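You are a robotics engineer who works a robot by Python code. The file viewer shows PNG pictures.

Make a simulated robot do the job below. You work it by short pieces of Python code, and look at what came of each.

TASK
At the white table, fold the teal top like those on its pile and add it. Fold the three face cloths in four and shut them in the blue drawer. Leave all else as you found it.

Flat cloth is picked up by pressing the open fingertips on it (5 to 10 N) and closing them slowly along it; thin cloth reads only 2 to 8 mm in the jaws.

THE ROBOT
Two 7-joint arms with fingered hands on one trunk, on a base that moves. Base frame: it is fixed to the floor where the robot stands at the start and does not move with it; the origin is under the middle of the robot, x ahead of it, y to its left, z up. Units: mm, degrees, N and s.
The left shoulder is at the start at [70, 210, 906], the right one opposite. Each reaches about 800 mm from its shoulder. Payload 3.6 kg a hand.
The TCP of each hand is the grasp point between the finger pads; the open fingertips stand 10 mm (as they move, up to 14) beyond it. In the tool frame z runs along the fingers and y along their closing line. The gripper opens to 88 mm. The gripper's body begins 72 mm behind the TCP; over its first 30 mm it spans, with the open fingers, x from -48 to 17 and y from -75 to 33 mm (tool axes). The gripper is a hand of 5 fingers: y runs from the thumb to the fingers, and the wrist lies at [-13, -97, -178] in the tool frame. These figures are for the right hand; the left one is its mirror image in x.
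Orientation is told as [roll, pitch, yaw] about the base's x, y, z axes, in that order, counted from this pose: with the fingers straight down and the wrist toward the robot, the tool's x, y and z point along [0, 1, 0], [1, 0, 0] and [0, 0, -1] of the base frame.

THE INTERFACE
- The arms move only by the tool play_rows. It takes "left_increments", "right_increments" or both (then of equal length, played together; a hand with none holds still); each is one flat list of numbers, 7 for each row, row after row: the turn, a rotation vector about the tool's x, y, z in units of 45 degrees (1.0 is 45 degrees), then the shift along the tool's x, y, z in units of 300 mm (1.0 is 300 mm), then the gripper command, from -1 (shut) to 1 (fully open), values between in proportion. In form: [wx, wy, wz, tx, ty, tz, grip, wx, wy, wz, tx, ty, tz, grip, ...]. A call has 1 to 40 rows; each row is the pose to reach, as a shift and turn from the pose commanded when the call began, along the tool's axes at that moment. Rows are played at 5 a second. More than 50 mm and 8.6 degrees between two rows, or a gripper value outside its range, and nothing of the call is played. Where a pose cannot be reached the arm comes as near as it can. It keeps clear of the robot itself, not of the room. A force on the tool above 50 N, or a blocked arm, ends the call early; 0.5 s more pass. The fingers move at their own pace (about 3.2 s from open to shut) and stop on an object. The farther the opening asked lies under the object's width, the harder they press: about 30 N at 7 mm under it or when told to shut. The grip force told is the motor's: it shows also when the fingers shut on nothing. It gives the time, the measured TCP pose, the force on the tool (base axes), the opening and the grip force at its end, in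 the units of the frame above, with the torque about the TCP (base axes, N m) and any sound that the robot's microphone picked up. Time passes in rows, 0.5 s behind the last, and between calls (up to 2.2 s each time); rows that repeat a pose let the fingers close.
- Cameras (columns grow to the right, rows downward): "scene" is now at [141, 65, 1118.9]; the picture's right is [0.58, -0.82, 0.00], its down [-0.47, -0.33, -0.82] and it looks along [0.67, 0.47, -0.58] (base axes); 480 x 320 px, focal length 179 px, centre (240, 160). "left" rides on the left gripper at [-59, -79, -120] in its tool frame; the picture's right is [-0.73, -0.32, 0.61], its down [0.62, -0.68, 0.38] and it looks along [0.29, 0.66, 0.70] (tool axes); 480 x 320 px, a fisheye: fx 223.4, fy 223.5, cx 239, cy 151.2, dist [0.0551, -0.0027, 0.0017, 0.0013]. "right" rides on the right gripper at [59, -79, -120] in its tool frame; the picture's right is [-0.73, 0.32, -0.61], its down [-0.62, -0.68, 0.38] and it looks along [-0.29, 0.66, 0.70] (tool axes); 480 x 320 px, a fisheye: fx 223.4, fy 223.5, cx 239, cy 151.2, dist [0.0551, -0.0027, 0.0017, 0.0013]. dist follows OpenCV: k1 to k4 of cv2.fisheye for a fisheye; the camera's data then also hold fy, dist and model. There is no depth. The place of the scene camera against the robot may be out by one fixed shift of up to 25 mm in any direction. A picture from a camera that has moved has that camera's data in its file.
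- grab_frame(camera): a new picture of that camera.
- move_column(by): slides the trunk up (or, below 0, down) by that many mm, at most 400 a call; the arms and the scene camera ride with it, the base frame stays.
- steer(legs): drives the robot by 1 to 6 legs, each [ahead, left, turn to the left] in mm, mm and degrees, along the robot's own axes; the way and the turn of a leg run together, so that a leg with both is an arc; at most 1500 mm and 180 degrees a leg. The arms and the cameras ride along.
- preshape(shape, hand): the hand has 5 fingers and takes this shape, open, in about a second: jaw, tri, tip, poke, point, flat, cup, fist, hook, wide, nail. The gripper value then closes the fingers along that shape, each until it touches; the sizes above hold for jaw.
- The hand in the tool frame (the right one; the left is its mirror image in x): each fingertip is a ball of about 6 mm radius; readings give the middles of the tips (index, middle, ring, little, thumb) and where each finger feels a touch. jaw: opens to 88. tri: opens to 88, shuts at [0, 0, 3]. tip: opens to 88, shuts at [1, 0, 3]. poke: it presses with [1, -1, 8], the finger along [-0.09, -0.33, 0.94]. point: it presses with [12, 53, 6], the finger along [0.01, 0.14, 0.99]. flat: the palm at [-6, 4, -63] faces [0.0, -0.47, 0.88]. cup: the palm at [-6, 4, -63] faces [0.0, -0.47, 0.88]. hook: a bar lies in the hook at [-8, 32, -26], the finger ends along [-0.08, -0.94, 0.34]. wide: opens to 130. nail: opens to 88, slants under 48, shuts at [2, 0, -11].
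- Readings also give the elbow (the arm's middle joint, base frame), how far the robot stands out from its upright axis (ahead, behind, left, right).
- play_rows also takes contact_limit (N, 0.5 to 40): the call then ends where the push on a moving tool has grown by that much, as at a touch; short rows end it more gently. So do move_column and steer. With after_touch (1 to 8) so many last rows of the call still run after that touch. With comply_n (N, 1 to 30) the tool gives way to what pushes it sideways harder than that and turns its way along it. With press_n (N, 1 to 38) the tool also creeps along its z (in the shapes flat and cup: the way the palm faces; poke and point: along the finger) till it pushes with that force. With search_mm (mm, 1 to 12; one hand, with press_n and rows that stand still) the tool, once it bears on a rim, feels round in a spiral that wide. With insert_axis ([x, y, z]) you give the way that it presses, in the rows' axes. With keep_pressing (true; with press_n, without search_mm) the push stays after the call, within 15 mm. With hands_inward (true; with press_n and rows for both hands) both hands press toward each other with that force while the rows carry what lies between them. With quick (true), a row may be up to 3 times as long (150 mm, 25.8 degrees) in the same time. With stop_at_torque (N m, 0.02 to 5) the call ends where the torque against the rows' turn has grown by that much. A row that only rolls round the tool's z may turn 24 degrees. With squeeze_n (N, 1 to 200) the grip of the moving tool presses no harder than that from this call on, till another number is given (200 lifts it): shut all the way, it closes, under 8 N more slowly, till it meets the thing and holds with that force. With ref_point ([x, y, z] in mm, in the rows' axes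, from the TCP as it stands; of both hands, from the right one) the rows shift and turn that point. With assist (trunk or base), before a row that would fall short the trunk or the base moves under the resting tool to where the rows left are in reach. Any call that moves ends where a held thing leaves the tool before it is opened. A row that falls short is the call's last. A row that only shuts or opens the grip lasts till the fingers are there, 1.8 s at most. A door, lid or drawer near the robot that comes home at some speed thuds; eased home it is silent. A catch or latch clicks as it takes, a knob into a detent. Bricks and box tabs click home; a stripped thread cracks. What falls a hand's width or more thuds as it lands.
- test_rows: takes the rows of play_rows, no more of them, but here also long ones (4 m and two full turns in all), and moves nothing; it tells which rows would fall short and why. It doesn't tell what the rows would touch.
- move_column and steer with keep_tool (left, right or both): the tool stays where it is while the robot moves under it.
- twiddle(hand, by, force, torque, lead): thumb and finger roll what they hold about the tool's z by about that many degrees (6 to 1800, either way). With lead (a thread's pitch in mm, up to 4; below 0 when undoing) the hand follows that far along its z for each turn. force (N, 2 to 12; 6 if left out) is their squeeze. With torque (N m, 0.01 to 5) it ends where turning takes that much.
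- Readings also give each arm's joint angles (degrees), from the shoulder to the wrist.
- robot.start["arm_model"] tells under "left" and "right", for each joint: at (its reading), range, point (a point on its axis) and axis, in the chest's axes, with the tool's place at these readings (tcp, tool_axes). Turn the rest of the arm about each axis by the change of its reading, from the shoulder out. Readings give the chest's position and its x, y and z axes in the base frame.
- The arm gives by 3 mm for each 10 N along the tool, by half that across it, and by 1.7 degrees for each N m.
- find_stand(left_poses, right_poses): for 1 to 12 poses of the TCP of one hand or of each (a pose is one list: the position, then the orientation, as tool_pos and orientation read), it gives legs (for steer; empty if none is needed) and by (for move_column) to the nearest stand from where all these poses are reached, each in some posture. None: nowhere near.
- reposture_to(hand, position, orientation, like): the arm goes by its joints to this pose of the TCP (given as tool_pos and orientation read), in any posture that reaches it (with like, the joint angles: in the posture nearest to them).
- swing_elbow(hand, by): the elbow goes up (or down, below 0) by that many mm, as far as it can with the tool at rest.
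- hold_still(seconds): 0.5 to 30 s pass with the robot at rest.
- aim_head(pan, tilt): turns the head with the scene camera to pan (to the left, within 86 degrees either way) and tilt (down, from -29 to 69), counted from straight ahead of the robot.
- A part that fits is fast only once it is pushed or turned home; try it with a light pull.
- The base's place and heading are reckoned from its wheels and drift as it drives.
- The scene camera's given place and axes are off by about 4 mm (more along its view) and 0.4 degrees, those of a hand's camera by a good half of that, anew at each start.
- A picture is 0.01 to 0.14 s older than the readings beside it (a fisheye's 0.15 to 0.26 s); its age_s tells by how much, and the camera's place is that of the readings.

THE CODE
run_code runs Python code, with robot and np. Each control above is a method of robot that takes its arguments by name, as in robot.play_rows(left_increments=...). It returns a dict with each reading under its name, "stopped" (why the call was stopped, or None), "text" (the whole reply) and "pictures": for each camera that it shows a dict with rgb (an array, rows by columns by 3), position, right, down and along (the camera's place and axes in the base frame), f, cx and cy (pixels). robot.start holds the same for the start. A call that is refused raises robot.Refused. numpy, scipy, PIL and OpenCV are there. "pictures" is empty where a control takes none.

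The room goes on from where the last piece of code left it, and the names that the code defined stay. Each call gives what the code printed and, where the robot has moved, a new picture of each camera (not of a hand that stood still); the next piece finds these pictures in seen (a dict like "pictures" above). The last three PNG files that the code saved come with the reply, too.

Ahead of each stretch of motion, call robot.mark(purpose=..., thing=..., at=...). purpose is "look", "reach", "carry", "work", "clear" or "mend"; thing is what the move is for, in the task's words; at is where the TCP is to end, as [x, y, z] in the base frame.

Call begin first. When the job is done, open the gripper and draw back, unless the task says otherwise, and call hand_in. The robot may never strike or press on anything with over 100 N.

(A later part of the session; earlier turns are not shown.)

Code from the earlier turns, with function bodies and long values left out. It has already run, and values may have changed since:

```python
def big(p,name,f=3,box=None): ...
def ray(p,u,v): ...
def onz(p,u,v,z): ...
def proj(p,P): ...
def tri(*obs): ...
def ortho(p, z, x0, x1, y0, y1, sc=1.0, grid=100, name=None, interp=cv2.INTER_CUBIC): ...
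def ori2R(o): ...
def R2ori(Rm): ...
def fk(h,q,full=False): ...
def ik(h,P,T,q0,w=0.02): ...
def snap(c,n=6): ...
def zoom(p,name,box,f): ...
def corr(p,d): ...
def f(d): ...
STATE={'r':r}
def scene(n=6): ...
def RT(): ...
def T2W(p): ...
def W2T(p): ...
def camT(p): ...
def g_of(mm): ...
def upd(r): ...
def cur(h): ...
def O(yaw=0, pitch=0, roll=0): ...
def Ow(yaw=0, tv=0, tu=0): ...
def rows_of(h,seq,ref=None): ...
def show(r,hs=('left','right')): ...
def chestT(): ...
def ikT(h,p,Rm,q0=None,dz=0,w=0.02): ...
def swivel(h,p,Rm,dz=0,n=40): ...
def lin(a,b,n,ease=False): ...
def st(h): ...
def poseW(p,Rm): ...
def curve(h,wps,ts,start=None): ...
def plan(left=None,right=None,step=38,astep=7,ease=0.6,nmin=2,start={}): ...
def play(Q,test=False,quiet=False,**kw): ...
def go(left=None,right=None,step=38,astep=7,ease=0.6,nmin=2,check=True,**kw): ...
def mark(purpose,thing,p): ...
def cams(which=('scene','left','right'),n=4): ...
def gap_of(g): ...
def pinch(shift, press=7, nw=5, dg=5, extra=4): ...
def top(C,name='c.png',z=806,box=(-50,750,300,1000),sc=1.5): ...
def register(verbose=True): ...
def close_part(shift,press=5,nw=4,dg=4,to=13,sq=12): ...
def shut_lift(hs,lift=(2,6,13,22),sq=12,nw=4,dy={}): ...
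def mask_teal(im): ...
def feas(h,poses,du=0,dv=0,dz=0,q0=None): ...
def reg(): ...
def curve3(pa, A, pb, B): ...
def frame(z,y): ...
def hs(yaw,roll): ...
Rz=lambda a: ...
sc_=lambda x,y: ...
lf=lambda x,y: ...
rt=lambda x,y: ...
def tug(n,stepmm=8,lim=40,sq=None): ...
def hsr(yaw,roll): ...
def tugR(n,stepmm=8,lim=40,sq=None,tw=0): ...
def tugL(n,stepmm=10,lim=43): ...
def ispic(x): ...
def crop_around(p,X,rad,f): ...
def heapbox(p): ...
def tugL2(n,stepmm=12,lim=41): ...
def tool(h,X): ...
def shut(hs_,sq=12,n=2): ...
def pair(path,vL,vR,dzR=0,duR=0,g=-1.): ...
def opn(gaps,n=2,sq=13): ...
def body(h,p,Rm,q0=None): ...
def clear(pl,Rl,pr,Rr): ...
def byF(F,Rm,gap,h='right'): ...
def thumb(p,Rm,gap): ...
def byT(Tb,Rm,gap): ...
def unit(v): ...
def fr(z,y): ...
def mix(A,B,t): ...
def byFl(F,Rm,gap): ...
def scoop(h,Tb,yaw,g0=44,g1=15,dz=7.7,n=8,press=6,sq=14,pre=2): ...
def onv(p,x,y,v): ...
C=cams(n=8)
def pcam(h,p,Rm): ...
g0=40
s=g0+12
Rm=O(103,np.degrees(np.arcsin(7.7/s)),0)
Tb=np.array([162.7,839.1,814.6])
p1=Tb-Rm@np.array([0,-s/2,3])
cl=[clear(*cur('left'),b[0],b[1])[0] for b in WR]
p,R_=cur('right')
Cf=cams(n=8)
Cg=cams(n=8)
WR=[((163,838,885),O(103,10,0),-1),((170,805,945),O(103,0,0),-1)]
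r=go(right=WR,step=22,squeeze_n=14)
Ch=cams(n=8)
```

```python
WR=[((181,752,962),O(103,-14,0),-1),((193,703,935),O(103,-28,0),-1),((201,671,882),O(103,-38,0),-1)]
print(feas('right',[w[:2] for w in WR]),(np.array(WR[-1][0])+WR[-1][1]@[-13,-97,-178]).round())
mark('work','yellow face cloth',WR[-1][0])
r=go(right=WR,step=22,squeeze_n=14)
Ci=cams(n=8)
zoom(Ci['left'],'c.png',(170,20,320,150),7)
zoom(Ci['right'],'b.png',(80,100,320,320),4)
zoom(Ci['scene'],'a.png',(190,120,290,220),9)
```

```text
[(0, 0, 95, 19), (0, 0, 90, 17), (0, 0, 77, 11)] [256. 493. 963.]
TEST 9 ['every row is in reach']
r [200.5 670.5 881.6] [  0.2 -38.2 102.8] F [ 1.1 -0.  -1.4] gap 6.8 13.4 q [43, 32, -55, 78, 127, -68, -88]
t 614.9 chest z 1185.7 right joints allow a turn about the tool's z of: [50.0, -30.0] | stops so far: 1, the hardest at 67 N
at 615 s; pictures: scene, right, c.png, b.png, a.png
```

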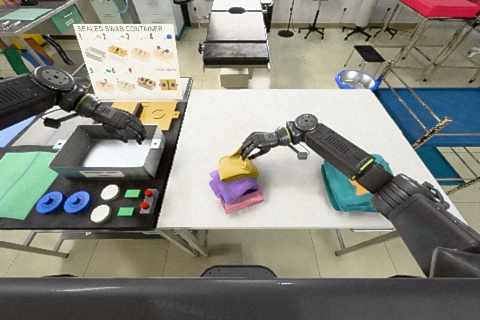

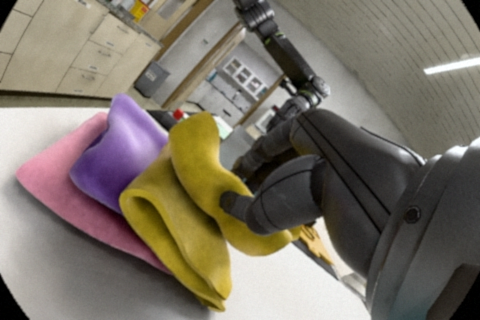

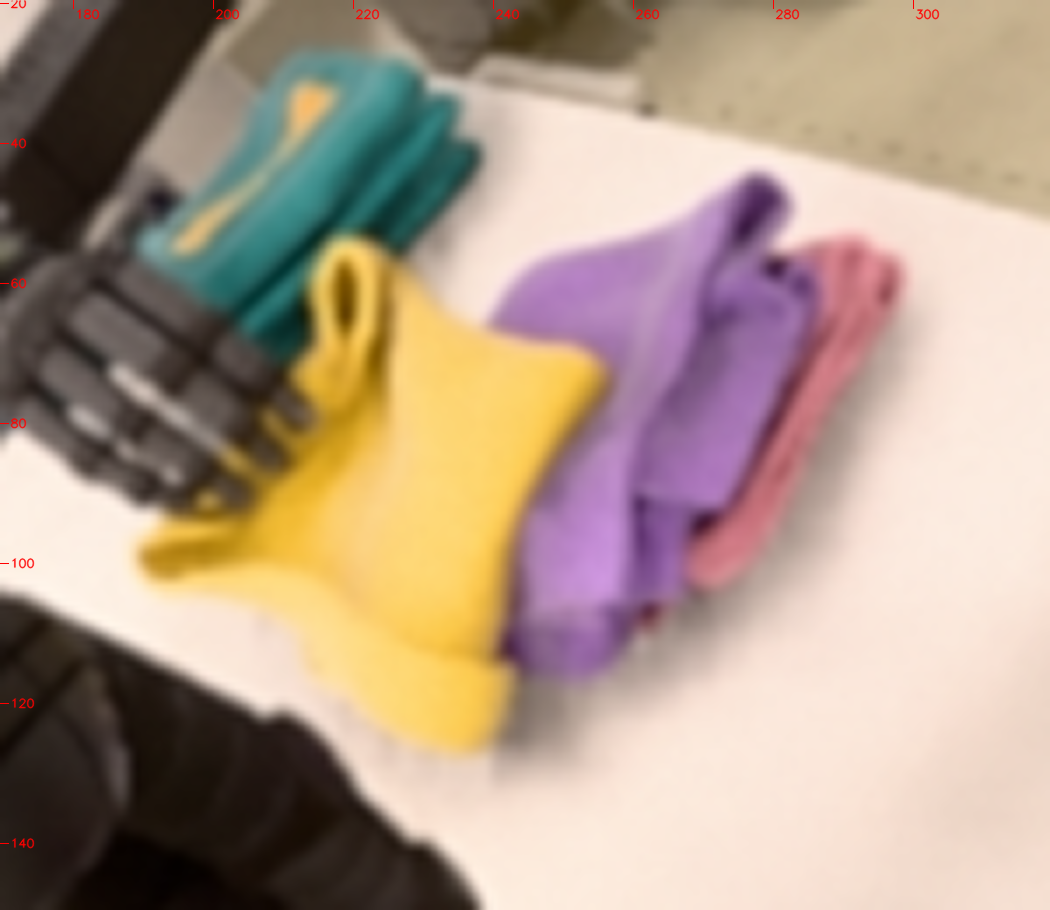

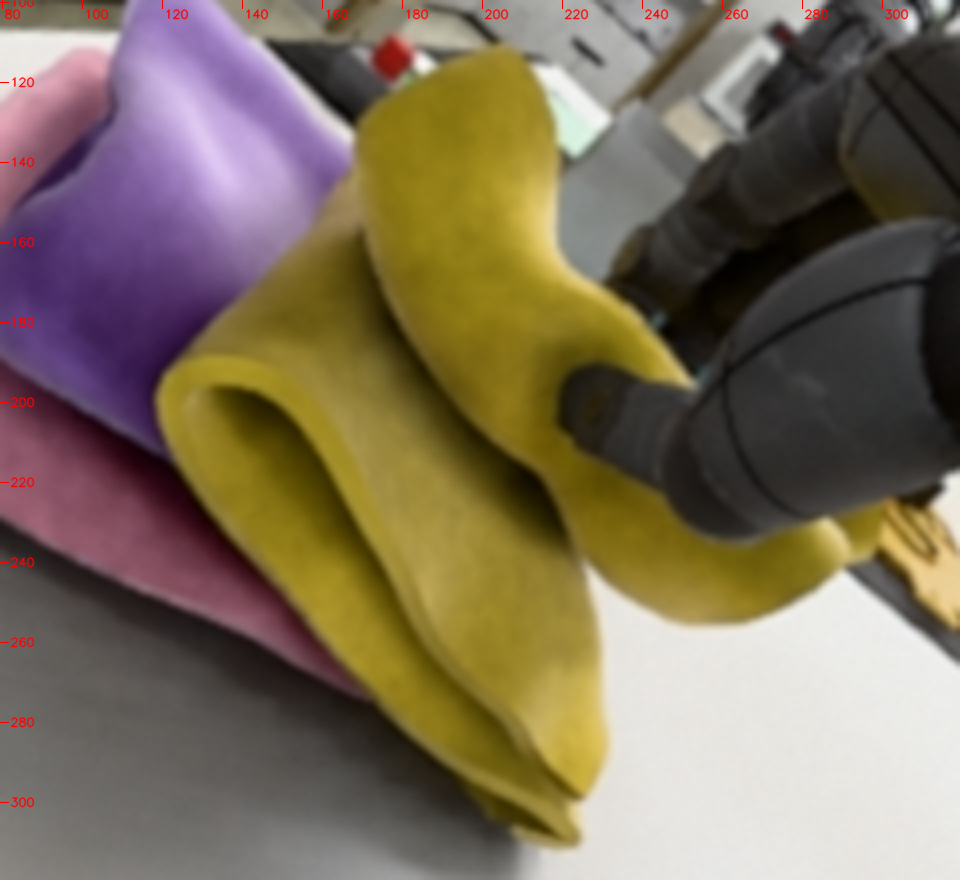

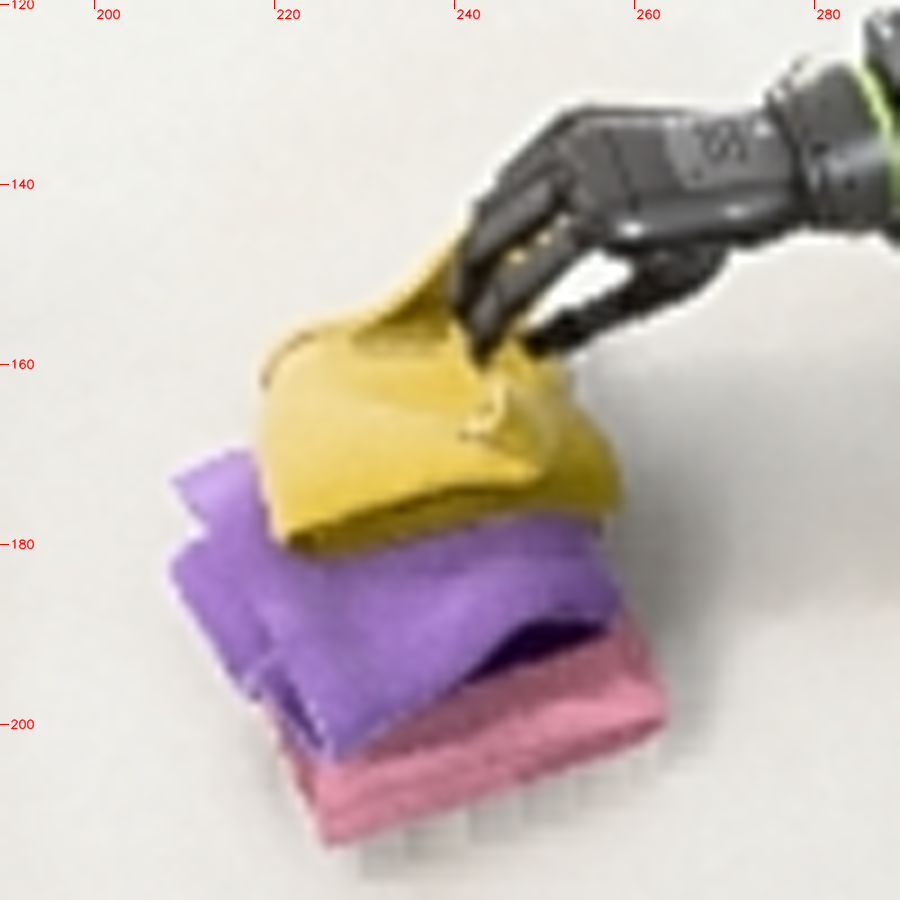

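```python
et=np.array([-.21,.978,0]);pr,Rr=cur('right')
def pile_clear(h,p,Rm):
    S,q,e,el=body(h,p,Rm);lo=np.array([38,180,800]);hi=np.array([235,400,870])
    return round(min(np.linalg.norm(x-np.clip(x,lo,hi))-r_ for x,r_ in S))
Rm=O(103,-47,0)
WR=[(pr-et*5+[0,0,-2],Rm,-1)]
W2=[(pr-et*12+[0,0,2],Rm,g_of(26)),(pr-et*40+[0,0,2],O(103,-44,0),g_of(28)),(pr-et*75+[-5,0,30],O(98,-32,0),g_of(32))]
print(feas('right',[w[:2] for w in WR+W2]),[pile_clear('right',*w[:2]) for w in WR+W2])
assert min(pile_clear('right',*w[:2]) for w in WR+W2)>12
mark('clear','yellow face cloth',W2[-1][0])
r=go(right=WR,step=22,squeeze_n=14,quiet=True)
r=opn({'right':20},n=1)
r=go(right=W2,step=15)
Cj=cams(n=8)
zoom(Cj['left'],'c.png',(170,20,320,150),7)
zoom(Cj['right'],'b.png',(40,60,280,280),4)
zoom(Cj['scene'],'a.png',(190,120,290,220),9)
```

```text
[(0, 0, 70, 7), (0, 0, 70, 6), (0, 0, 70, 4), (0, 0, 84, 11)] [36, 37, 37, 93]
TEST 2 ['every row is in reach']
right 20.2 [[5.3, 13.1, 3.0], [-8.9, 15.0, 2.7], [-23.0, 11.9, 0.7], [-36.9, 14.5, -9.9], [1.1, -11.2, 0.8]]
TEST 6 ['every row is in reach']
r [211.1 597.  911.9] [  0.3 -32.1  97.8] F [ 1.8 -0.5 -1.2] gap 30.8 0.1 q [45, 43, -53, 85, 126, -69, -82]
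t 619.2 chest z 1184.9 right joints allow a turn about the tool's z of: [50.0, -30.0] | stops so far: 1, the hardest at 67 N
at 619 s; pictures: scene, right, c.png, b.png, a.png
```

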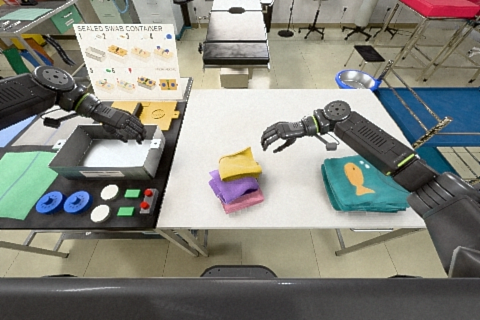

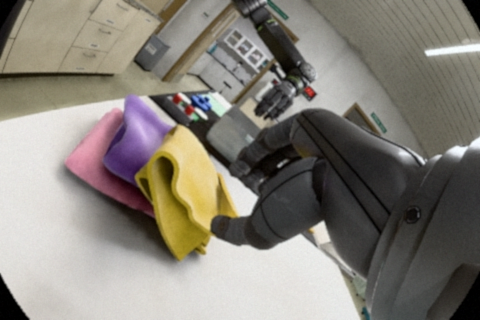

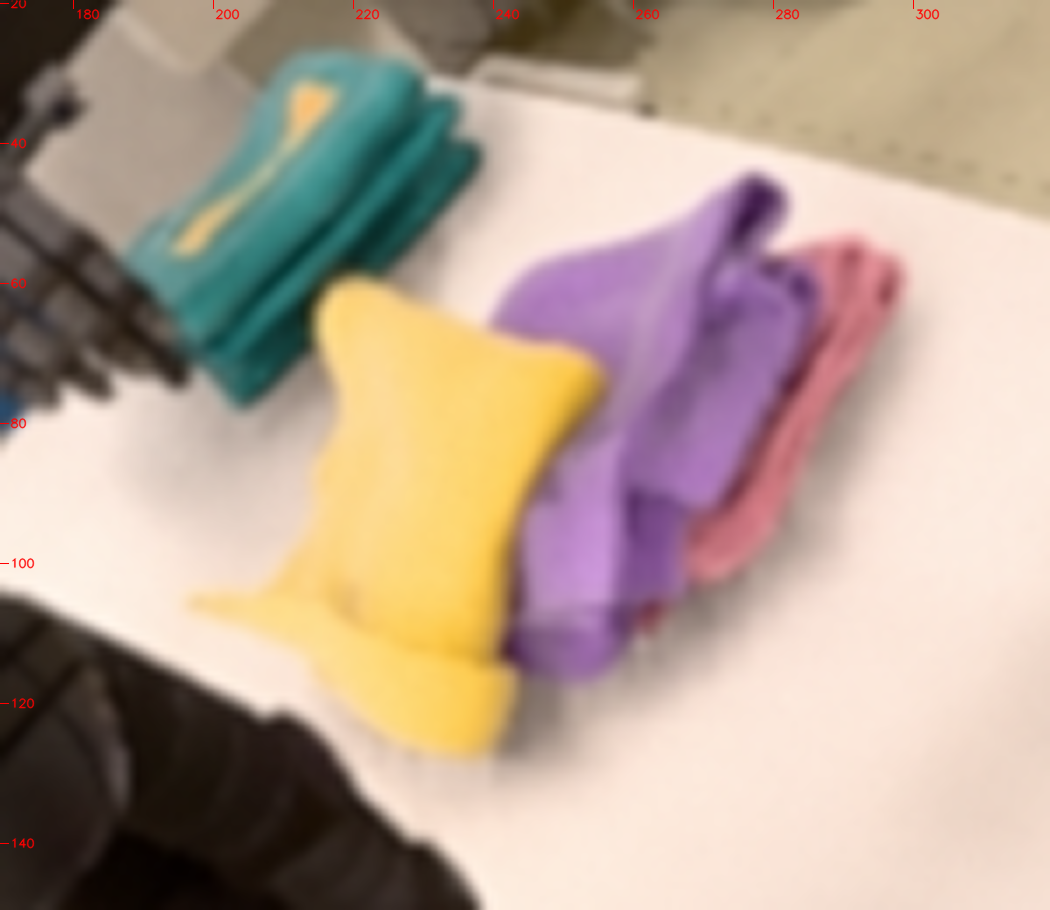

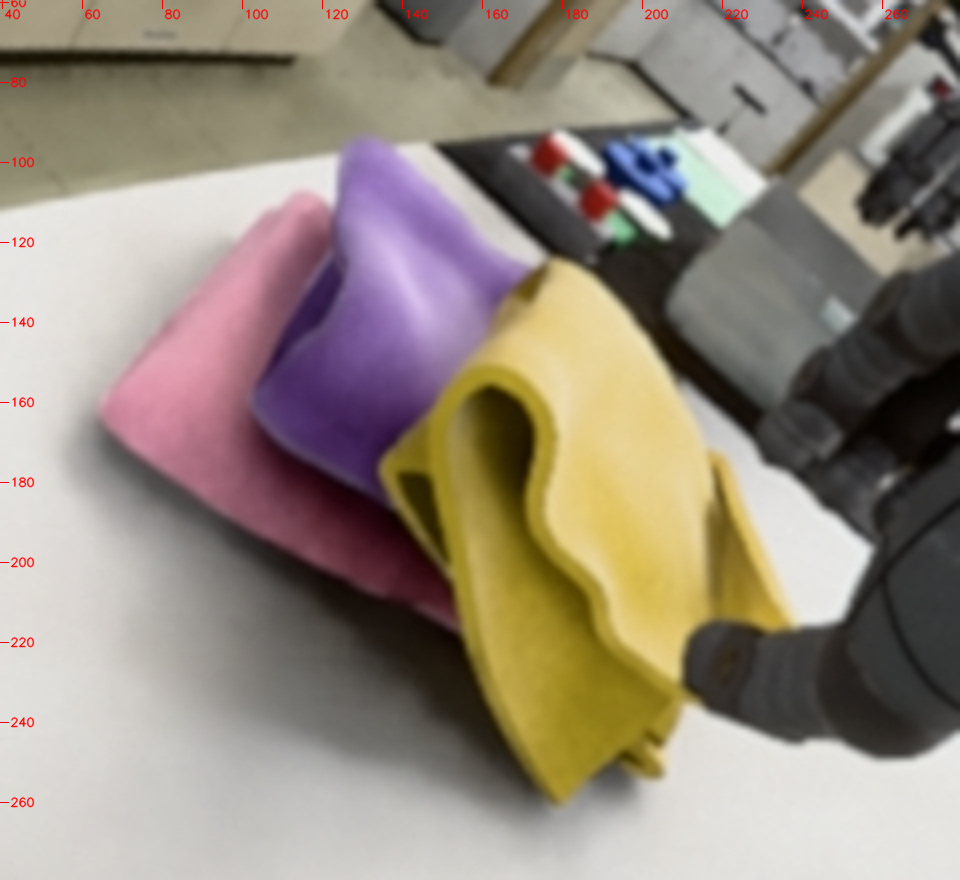

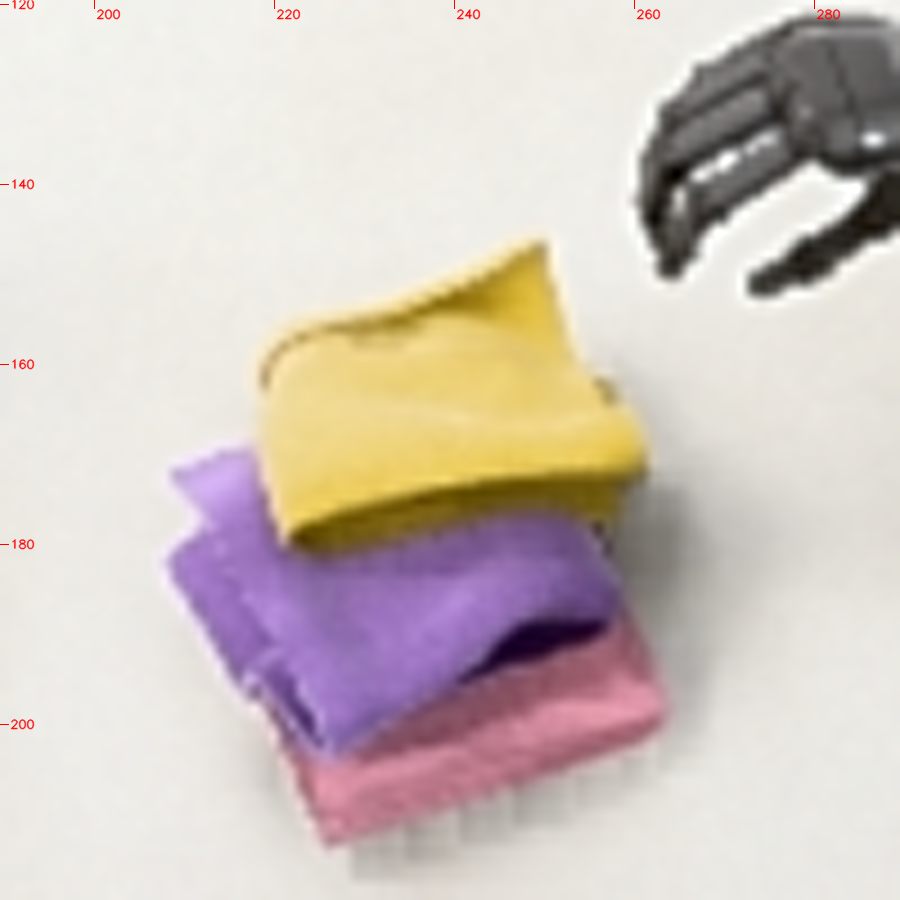

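```python
reg()
Cj=cams(n=12);Lj=Cj['left'];Rj=Cj['right'];Sj=Cj['scene']
print('C1',tri((Lj,196,105.5),(Sj,249.5,146)))
print('C2',tri((Rj,179,260.5),(Sj,257,161.5)),[onz(Rj,179,260.5,z) for z in (803,815)])
print('C3',[onz(Rj,204,253,z) for z in (803,815)])
print('tube top half',tri((Lj,219,60),(Rj,158,152),(Sj,260.5,168)))
print('tube bottom half',tri((Rj,134.5,176),(Sj,257.5,177)))
print('kink',tri((Lj,255,72),(Rj,177,125),(Sj,221.5,179)))
print('cuff left',tri((Lj,242,115),(Sj,218.5,162)))
print('purple far left',tri((Lj,257,107),(Sj,208.5,171)))
print('purple near left top',tri((Lj,278,45),(Rj,129,94),(Sj,225.5,202)))
print('purple layer corner',tri((Lj,271,93),(Sj,208.5,182)))
print('purple near right',tri((Rj,102.5,159),(Sj,258,188)))
print('pink near right',tri((Rj,64.5,162),(Sj,263,198.5)),'near left',tri((Lj,296,60),(Sj,226,212)))
print('pink far left',onz(Lj,270,103,803),'pink right side',onz(Rj,153,218,803),onz(Rj,110,194,803))
```

```text
{'front': (35, np.float64(0.2)), 'back': (35, np.float64(9.6)), 'left': (40, np.float64(-0.2)), 'right': (20, np.float64(5.9))}
shift [ 3.8 -1. ] -0.06
chest [-268.6  701.5 1184.9]
C1 (array([259.2, 655.6, 865.5]), [0.1, 0.1])
C2 (array([232.2, 624.9, 803.1]), [2.4, 2.4]) [array([229.9, 623.2, 803. ]), array([225.5, 611.6, 815. ])]
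C3 [array([255.3, 656.8, 803. ]), array([249.1, 642.7, 815. ])]
tube top half (array([149.7, 624.3, 886.3]), [0.8, 3.5, 3.4])
tube bottom half (array([143.7, 631.8, 844.5]), [1.1, 1.1])
kink (array([126.8, 749.8, 864.3]), [2.5, 2.7, 2.0])
cuff left (array([204.6, 767. , 833. ]), [6.7, 6.7])
purple far left (array([170.8, 797.1, 837.3]), [1.5, 1.5])
purple near left top (array([ 53.3, 732.1, 858.9]), [0.6, 0.4, 0.3])
purple layer corner (array([134. , 793.3, 832.6]), [1.0, 1.0])
purple near right (array([109.1, 631.1, 833.7]), [1.3, 1.3])
pink near right (array([ 82.8, 614.4, 811. ]), [1.4, 1.4]) near left (array([ 42.2, 733.2, 806.6]), [1.0, 1.0])
pink far left [146.3 768.6 803. ] pink right side [183.4 650.7 803. ] [132.8 634.5 803. ]
at 619 s; pictures: none, as the robot has not moved
```

```python
c0=chestT()[0]
for bu,bv in ((-560,560),(-600,500),(-620,430),(-560,480)):
    for dz in (0,-120):
        for pt in (-70,):
            ps=[((-60,248,735),O(0,pt,0)),((5,248,725),O(0,pt,0)),((-150,248,725),O(0,pt,0)),((-300,248,725),O(0,pt,0)),((-380,248,725),O(0,pt,0))]
            print(bu,bv,dz,pt,feas('right',ps,du=bu-c0[0],dv=bv-c0[1],dz=dz,q0=np.array([0,20,-10,90,0,0,0.])))
print([l for l in STATE['r']['text'].split('\n') if 'stands out' in l or 'upright' in l])
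print({k:v for k,v in STATE['r'].items() if k not in('text','pictures') and 'left' not in k and 'right' not in k})
print(pile_clear('right',*cur('right')))
```

```text
-560 560 0 -70 [(0, 0, 60, 30), (0, 0, 38, 24), (0, 0, 70, 26), (0, 0, 77, 12), (0, 0, 74, 2)]
-560 560 -120 -70 [(0, 0, 96, 39), (0, 0, 82, 39), (0, 0, 104, 34), (0, 0, 111, 9), (0, 0, 108, 2)]
-600 500 0 -70 [(0, 0, 56, 30), (0, 0, 23, 20), (0, 0, 69, 29), (0, 0, 80, 19), (0, 0, 80, 9)]
-600 500 -120 -70 [(0, 0, 92, 31), (0, 0, 77, 31), (0, 0, 103, 31), (0, 0, 113, 15), (0, 0, 113, 3)]
-620 430 0 -70 [(0, 0, 52, 23), (3, 1, 11, 9), (0, 0, 67, 23), (0, 0, 80, 21), (0, 0, 81, 12)]
-620 430 -120 -70 [(0, 0, 90, 21), (0, 0, 73, 21), (0, 0, 101, 22), (0, 0, 114, 19), (0, 0, 114, 6)]
-560 480 0 -70 [(0, 0, 65, 29), (0, 0, 45, 28), (0, 0, 74, 28), (0, 0, 81, 14), (0, 0, 78, 4)]
-560 480 -120 -70 [(0, 0, 99, 28), (0, 0, 86, 28), (0, 0, 108, 28), (0, 0, 114, 9), (0, 0, 112, 2)]
['stands out: [560.0, 270.0, 540.0, 480.0]']
{'stopped': None, 'time_s': 619.2, 'robot x, y, heading': [191.5, 855.9, 7.0], 'stands out': [560.0, 270.0, 540.0, 480.0], 'chest position': [193.3, 858.2, 1184.9], 'chest axes': [[0.9924, 0.1231, -0.0028], [-0.1231, 0.9924, -0.0005], [0.0027, 0.0008, 1.0]], 'head pan, tilt': [-0.1, 54.9], 'stops so far': '1, the hardest at 67 N'}
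93
at 619 s; pictures: none, as the robot has not moved
```

```python
c0=chestT()[0]
mark('reach','blue drawer',cur('right')[0]+[-555-c0[0],510-c0[1],0])
r=upd(robot.steer(legs=[[-555-c0[0],510-c0[1],0]]));print(r['stopped'],chestT()[0])
reg()
Ck=cams(n=12)
zoom(Ck['scene'],'a.png',(240,110,400,210),7)
zoom(Ck['scene'],'b.png',(0,0,480,320),2.5)
```

```text
None [-553.4  515.3 1184.9]
{'front': (30, np.float64(0.3)), 'back': (40, np.float64(5.2)), 'left': (32, np.float64(6.6)), 'right': (21, np.float64(-5.6))}
shift [5.7 4.8] 0.21
chest [-557.2  512.5 1184.9]
at 622 s; pictures: scene, right, left, a.png, b.png
```

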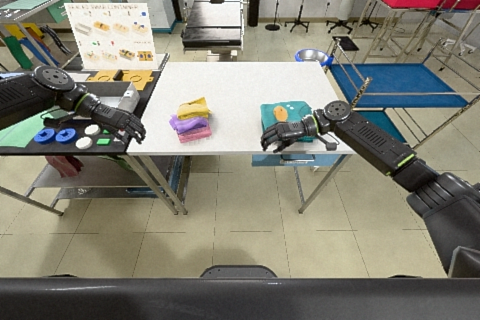

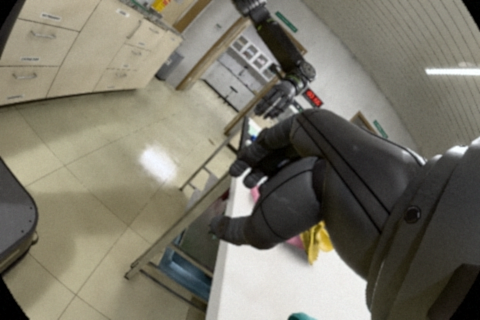

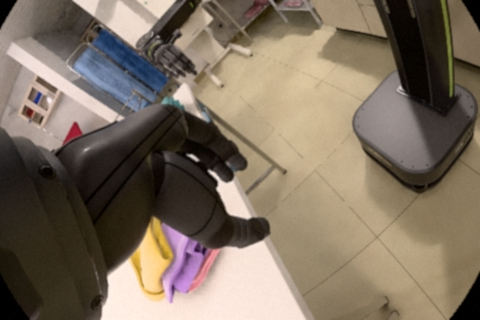

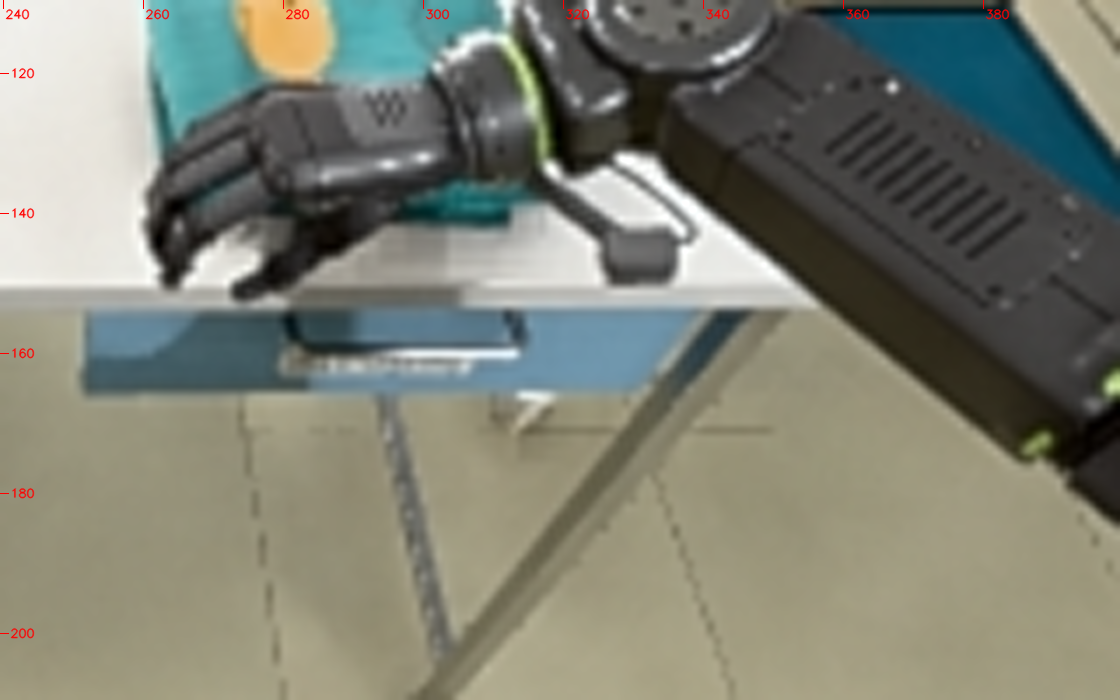

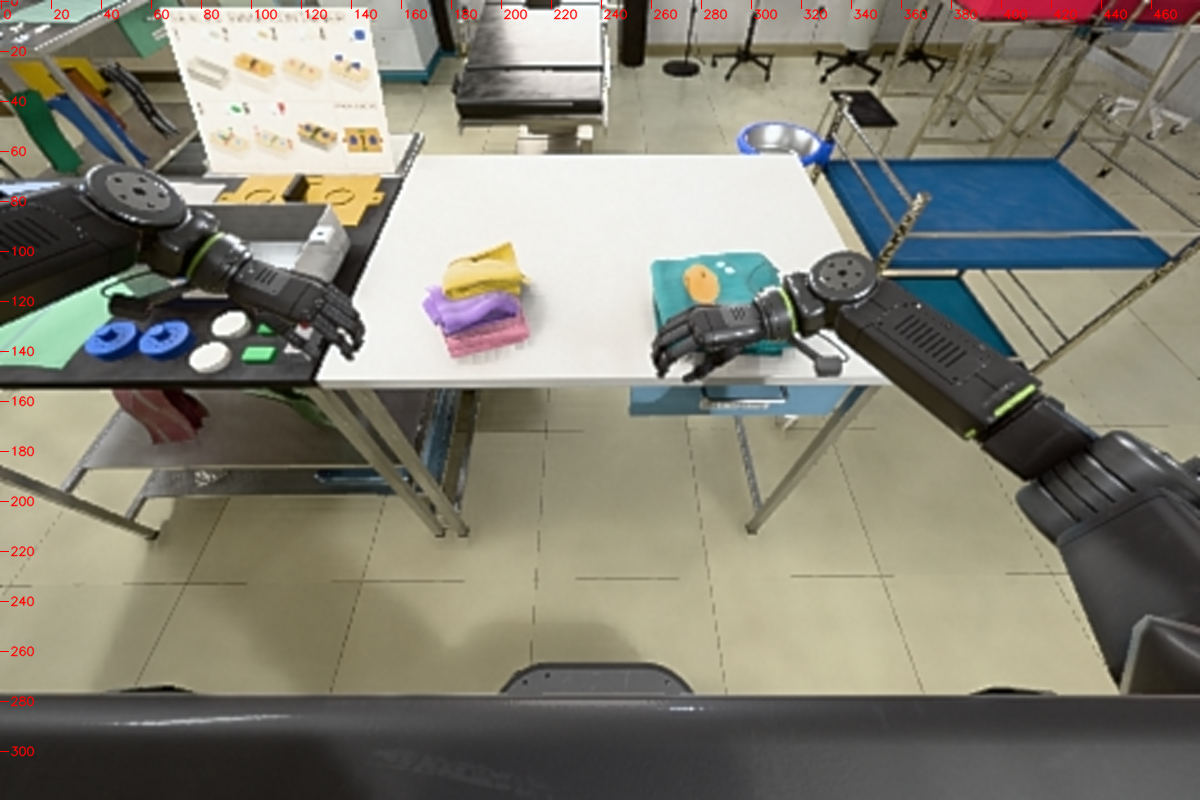

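```python
Sk=Ck['scene'];S0=C['scene']
zoom(S0,'a.png',(280,200,400,230),9)
zoom(Sk,'b.png',(245,145,350,175),11)
def onu(p,x,y,u):
    o,d=ray(p,x,y);return (o+d*(u-o[0])/d[0]).round(1)
for u in (-10,0,10,20): print(u,onu(Sk,283,159.5,u),onu(Sk,313,159.8,u),onu(S0,331,216,u),onu(S0,370,215.5,u))
for u in (30,40,50): print('front',u,onu(Sk,251.5,165.2,u),onu(Sk,329,165.2,u))
print('edge',onu(Sk,320,150.3,0),onu(Sk,320,153.3,0))
```

```text
-10 [-10.  317.  751.5] [-10.  190.8 747.7] [-10.  352.2 794.4] [-10.  233.8 802.5]
0 [  0.  312.7 737.3] [  0.  183.5 733.4] [  0.  336.3 763.3] [  0.  211.5 771.9]
10 [ 10.  308.3 723. ] [ 10.  176.2 719.1] [ 10.  320.5 732.3] [ 10.  189.1 741.3]
20 [ 20.  304.  708.8] [ 20.  168.8 704.8] [ 20.  304.6 701.2] [ 20.  166.7 710.7]
front 30 [ 30.  440.2 649.5] [ 30.   69.1 644.3]
front 40 [ 40.  438.8 634.3] [ 40.   59.8 629. ]
front 50 [ 50.  437.5 619.1] [ 50.   50.5 613.7]
edge [  0.  177.8 799. ] [  0.  170.5 779.2]
at 622 s; pictures: a.png, b.png
```

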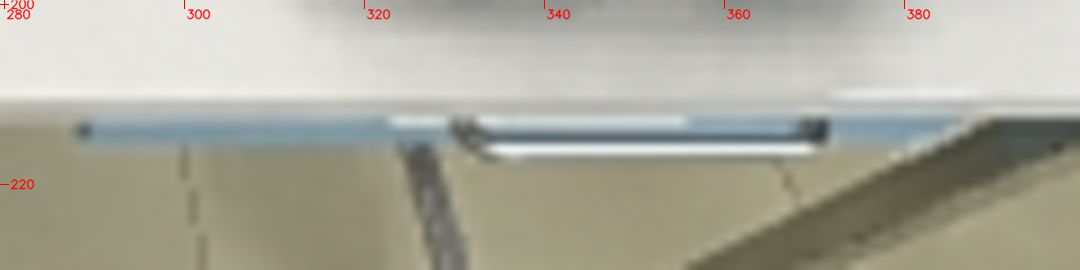

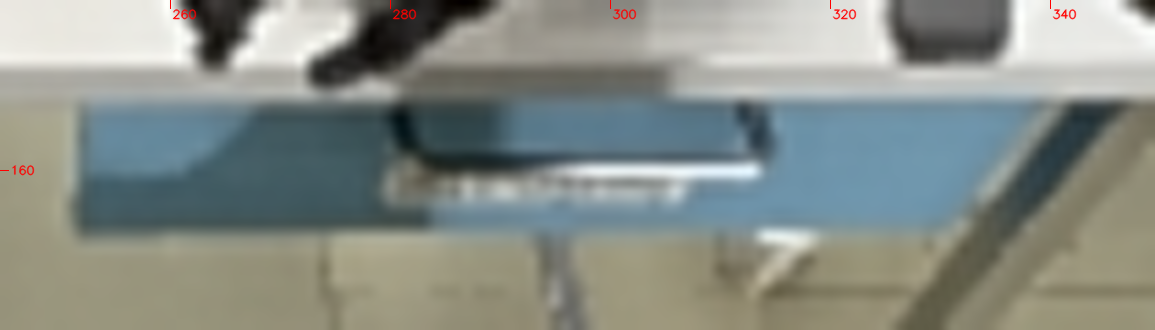

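```python
WR=[((-110,335,835),O(55,-45,0),g_of(40)),((-95,260,735),O(10,-72,0),g_of(48)),((-48,242,710),O(0,-78,0),g_of(48))]
print(cur('right')[0],feas('right',[w[:2] for w in WR]+[((22,242,708),O(0,-78,0)),((-300,242,708),O(0,-78,0))]))
Q=plan(right=WR,step=36)
mx=max(max(x[0]+r_ for x,r_ in body('right',p_,R_)[0] if x[2]-r_<880) for p_,R_,g_ in Q['right'][2:]);print('max u of low parts',mx)
assert mx<-5 and play(Q,test=True)
mark('reach','blue drawer',WR[-1][0])
r=play(Q)
Cl=cams(n=8)
zoom(Cl['right'],'a.png',(0,0,480,320),2.5)
zoom(Cl['scene'],'b.png',(240,130,360,210),9)
```

```text
[-83.1 405.5 911.7] [(0, 0, 100, 30), (0, 0, 65, 9), (0, 0, 30, 4), (13, 4, 11, 2), (4, 3, 68, 2)]
max u of low parts -35.62324219098287
TEST 18 ['every row is in reach']
r [-48.4 242.7 710.2] [ -0.3 -78.3   0.2] F [-2.2  0.9  0.5] gap 47.2 0.2 q [12, 0, 26, 30, 153, -77, -166]
t 626.3 chest z 1185.1 right joints allow a turn about the tool's z of: [30.0, -20.0] | stops so far: 1, the hardest at 67 N
at 626 s; pictures: scene, right, a.png, b.png
```

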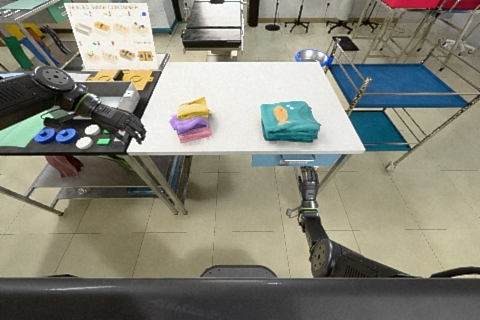

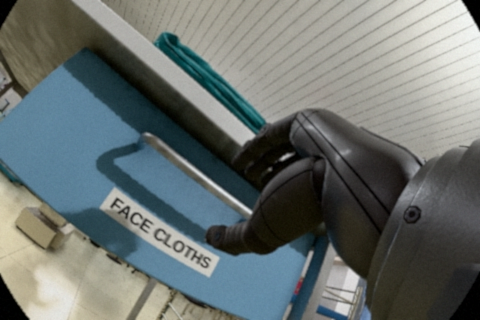

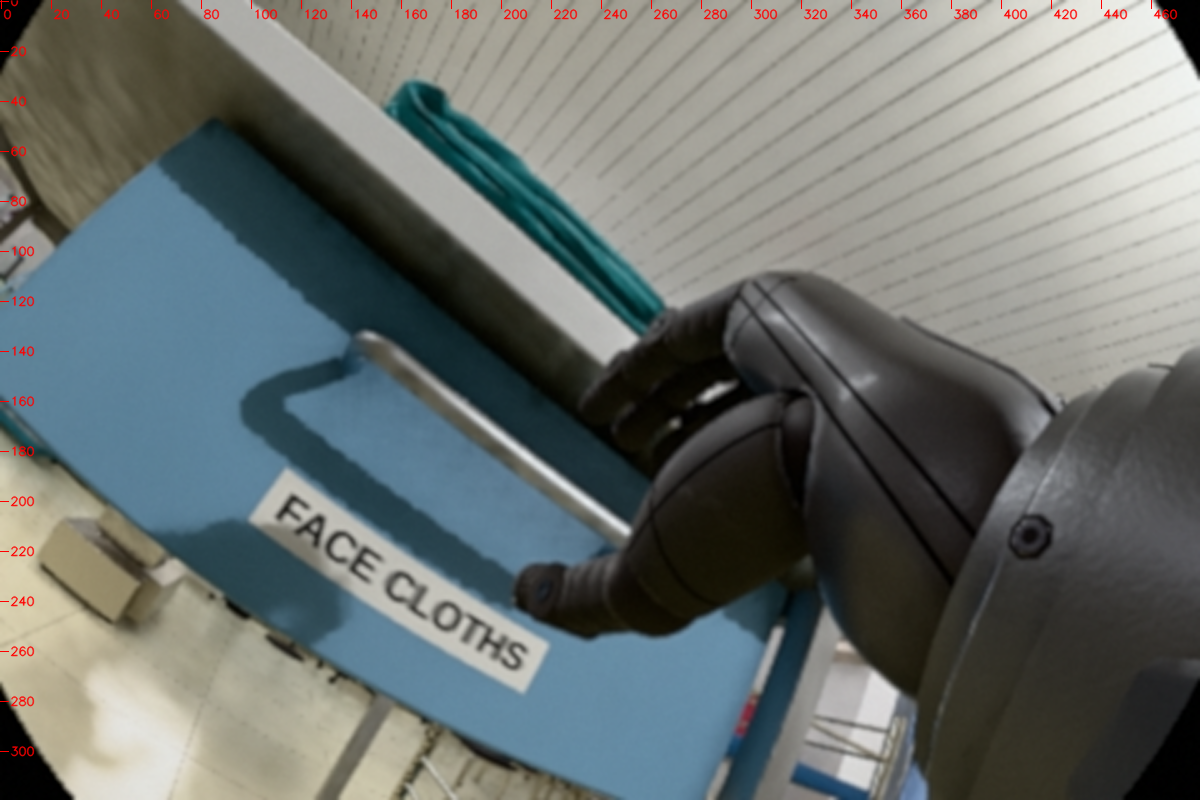

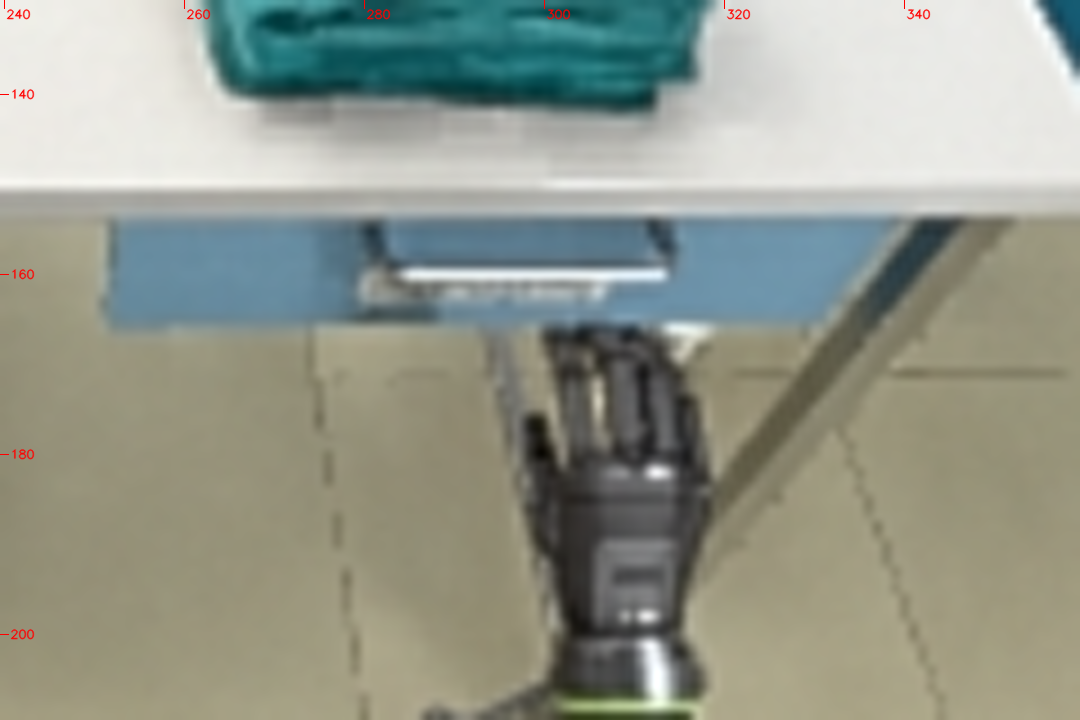

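```python
Rl_=Cl['right'];Sl=Cl['scene']
print('bar left',tri((Rl_,147,137.5),(Sl,283,159.6)))
for X,e in curve3(Rl_,[(170,154),(200,176.5),(230,199),(248,212)],Sl,[(283,159.6),(298,159.7),(313,159.8)]): print(X,e)
print('front bottom',curve3(Rl_,[(60,214),(130,270),(200,306)],Sl,[(251.5,165.4),(290,165.4),(329,165.4)]))
for u in (50,55,60): print(u,'top left',onu(Rl_,86,47.5,u),'label',onu(Rl_,114,187,u),onu(Rl_,219,258,u))
print('table lower edge',curve3(Rl_,[(120,42),(200,112)],Sl,[(250,153.3),(330,153.3)]))
for dz in (-120,-170,-220):
    for pt in (-65,-75):
        print(dz,pt,feas('right',[((u,245,708),O(0,pt,0)) for u in (-48,22,-100,-200,-300,-360)],dz=dz))
    print('left',feas('left',[cur('left')],dz=dz))
```

```text
bar left (array([  8.3, 310.9, 724. ]), [2.2, 2.2])
[  7.9 288.6 724.7] 0.5
[  6.8 254.3 725.4] 0.1
[  6.2 217.5 725.4] 0.1
[  5.7 193.5 725.6] 0.1
front bottom [(array([ 44.4, 336.2, 624.5]), 0.3), (array([ 47.5, 252.5, 618.6]), 0.7), (array([ 47.2, 167.6, 618.2]), 0.5)]
50 top left [ 50.  442.3 771.1] label [ 50.  310.5 676.2] [ 50.  174.5 675.8]
55 top left [ 55.  445.3 773.5] label [ 55.  310.7 676.7] [ 55.  171.8 676.2]
60 top left [ 60.  448.4 776. ] label [ 60.  310.9 677.1] [ 60.  169.  676.6]
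table lower edge [(array([  3.7, 396.9, 776.8]), 0.0), (array([  3.3, 289.9, 776.1]), 0.7)]
-120 -65 [(0, 0, 94, 11), (0, 0, 82, 12), (0, 0, 102, 10), (0, 0, 111, 8), (0, 0, 113, 5), (0, 0, 112, 3)]
-120 -75 [(0, 0, 85, 14), (0, 0, 71, 14), (0, 0, 92, 13), (0, 0, 102, 10), (0, 0, 105, 7), (0, 0, 103, 4)]
left [(1, 0, 77, 2)]
-170 -65 [(0, 0, 105, 5), (0, 0, 93, 5), (0, 0, 113, 4), (0, 0, 122, 3), (0, 0, 125, 2), (0, 0, 123, 2)]
-170 -75 [(0, 0, 97, 12), (0, 0, 84, 13), (0, 0, 104, 11), (0, 0, 114, 9), (0, 0, 117, 4), (0, 0, 115, 2)]
left [(7, 4, 80, 2)]
-220 -65 [(0, 0, 115, 2), (0, 0, 102, 5), (0, 0, 122, 2), (0, 0, 132, 2), (0, 0, 136, 2), (11, 3, 131, 2)]
-220 -75 [(0, 0, 108, 8), (0, 0, 95, 8), (0, 0, 115, 7), (0, 0, 125, 5), (0, 0, 128, 2), (0, 0, 127, 2)]
left [(15, 7, 81, 2)]
at 626 s; pictures: none, as the robot has not moved
```

```python
for dz in (-110,-140):
    print(dz,feas('right',[((u,254,z),O(0,pt,0)) for u,z,pt in ((-48,712,-78),(-20,724,-85),(15,724,-85),(-60,724,-80),(-150,723,-72),(-300,722,-65),(-360,722,-62))],dz=dz))
S,q,e,el=body('left',*cur('left'))
lo=np.array([-10,-100,770]);hi=np.array([700,2000,870])
print([round(min(np.linalg.norm(x+[0,0,dz]-np.clip(x+[0,0,dz],lo,hi))-r_ for x,r_ in S)) for dz in (0,-60,-120)],cur('left')[0])
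mark('reach','blue drawer',cur('right')[0])
r=upd(robot.move_column(by=-120,keep_tool='right'));show(r,('left','right'));print(r['stopped'])
```

```text
-110 [(0, 0, 80, 13), (0, 0, 70, 11), (0, 0, 62, 11), (0, 0, 83, 13), (0, 0, 102, 14), (0, 0, 115, 10), (0, 0, 115, 4)]
-140 [(0, 0, 88, 13), (0, 0, 79, 11), (0, 0, 71, 11), (0, 0, 91, 13), (0, 0, 109, 14), (0, 0, 122, 9), (0, 0, 122, 2)]
[81, 30, 11] [-67.5 828.8 939.6]
l [-67.4 828.4 820.1] [  0.   -7.9 -98.2] F [-0.1 -0.1  0.8] gap 38.9 0.0 q [85, 64, -98, 76, 137, -78, -96]
r [-48.6 242.3 710.6] [ -0.5 -78.    0.5] F [-2.6  1.5  0.5] gap 47.2 0.0 q [-5, -9, 24, 83, 144, -47, -148]
t 628.8 chest z 1064.8 stops so far: 1, the hardest at 67 N
None
at 629 s; pictures: scene, left
```

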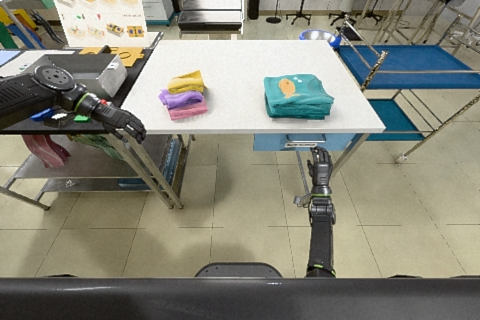

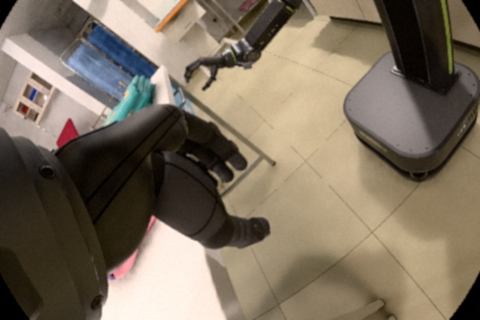

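```python
WR=[((-22,252,722),O(0,-85,0),g_of(34)),((14,254,724),O(0,-85,0),g_of(32))]
mark('reach','blue drawer',WR[-1][0])
r=go(right=WR[:1],step=16,quiet=True)
r=go(right=WR[1:],step=9,contact_limit=5);print(r['stopped'])
Cm=cams(('right','left'),n=8)
zoom(Cm['right'],'a.png',(100,60,340,300),4)
print([tool('right',(7,v,725)) for v in (254,)])
```

```text
TEST 2 ['every row is in reach']
TEST 5 ['every row is in reach']
r [ 14.  254.2 723.9] [  1.  -84.9  -1. ] F [-3.1  0.5  0.9] gap 32.8 0.0 q [6, -2, 14, 66, 162, -52, -163]
t 631.9 chest z 1064.9 right joints allow a turn about the tool's z of: [20.0, -270.0] | stops so far: 1, the hardest at 67 N
None
[array([-0.,  0., -7.])]
at 632 s; pictures: scene, right, a.png
```

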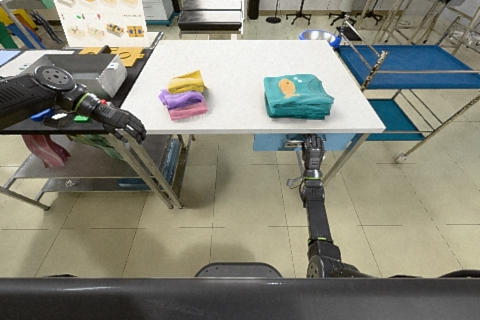

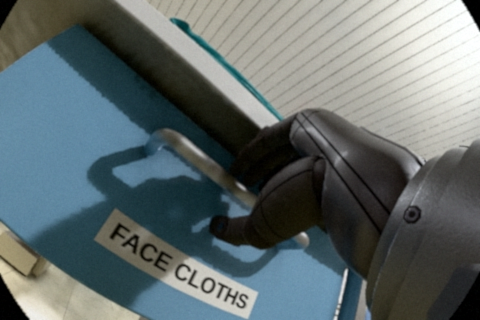

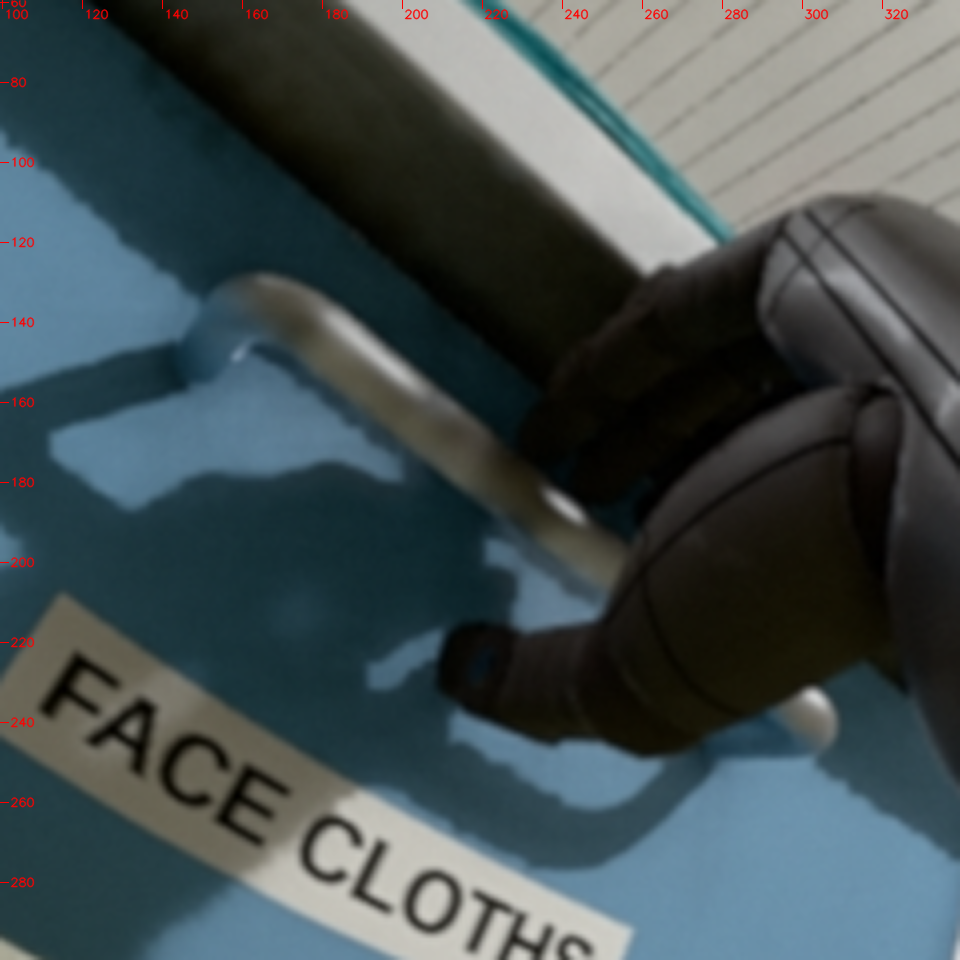

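```python
Rm_=Cm['right']
res=curve3(Rm_,[(190,152),(215,170),(240,188)],Rl_,[(147,137.5),(170,154),(200,176.5),(230,199),(248,212)]);print(res,[tool('right',x[0]) for x in res])
print(proj(Rm_,np.array([(7,290,725),(7,254,725),(7,220,725)])))
```

```text
[(array([  5.9, 295.1, 723.7]), 0.0), (array([  3.8, 276.3, 723.7]), 0.1), (array([  1.6, 256.4, 723.4]), 0.1)] [array([41., -1., -8.]), array([ 22.,  -1., -10.]), array([  2.,  -2., -12.])]
[[196.6 156.2]
 [238.9 189.5]
 [273.  215.6]]
at 632 s; pictures: none, as the robot has not moved
```

```python
mark('work','blue drawer',(-300,254,724))
r=shut(['right'],sq=25,n=1)
pr,Rr=cur('right')
rows=[(pr+[-d,0,0],Rr,-1) for d in (4,9,14,19,24,29)]
r=play({'right':rows},contact_limit=20,comply_n=6,squeeze_n=25);print(r['stopped']);print([l for l in r['text'].split('\n') if 'sound' in l.lower()])
Cn=cams(('right','left'),n=4)
zoom(Cn['left'],'a.png',(120,30,300,170),6)
```

```text
right 0.0 24.7 [[5.5, 5.0, 4.5], [-9.0, 2.3, 3.2], [-23.0, 5.9, -0.1], [-35.9, 9.2, -10.0], [0.5, -6.5, 2.4]]
r [-14.  253.8 721.6] [ -1.3 -84.8   1.4] F [ 0.3 -0.2  0.4] gap 0.0 24.6 q [1, -3, 15, 72, 161, -52, -162]
t 635.5 chest z 1064.9 right_touch: [-, -, [-24.2, 5.2, -7.4], [-35.9, 7.1, -10.2], [0.2, -0.9, -2.4]] | right joints allow a turn about the tool's z of: [20.0, -270.0] | stops so far: 1, the hardest at 67 N
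None
[]
at 635 s; pictures: scene, right, a.png
```

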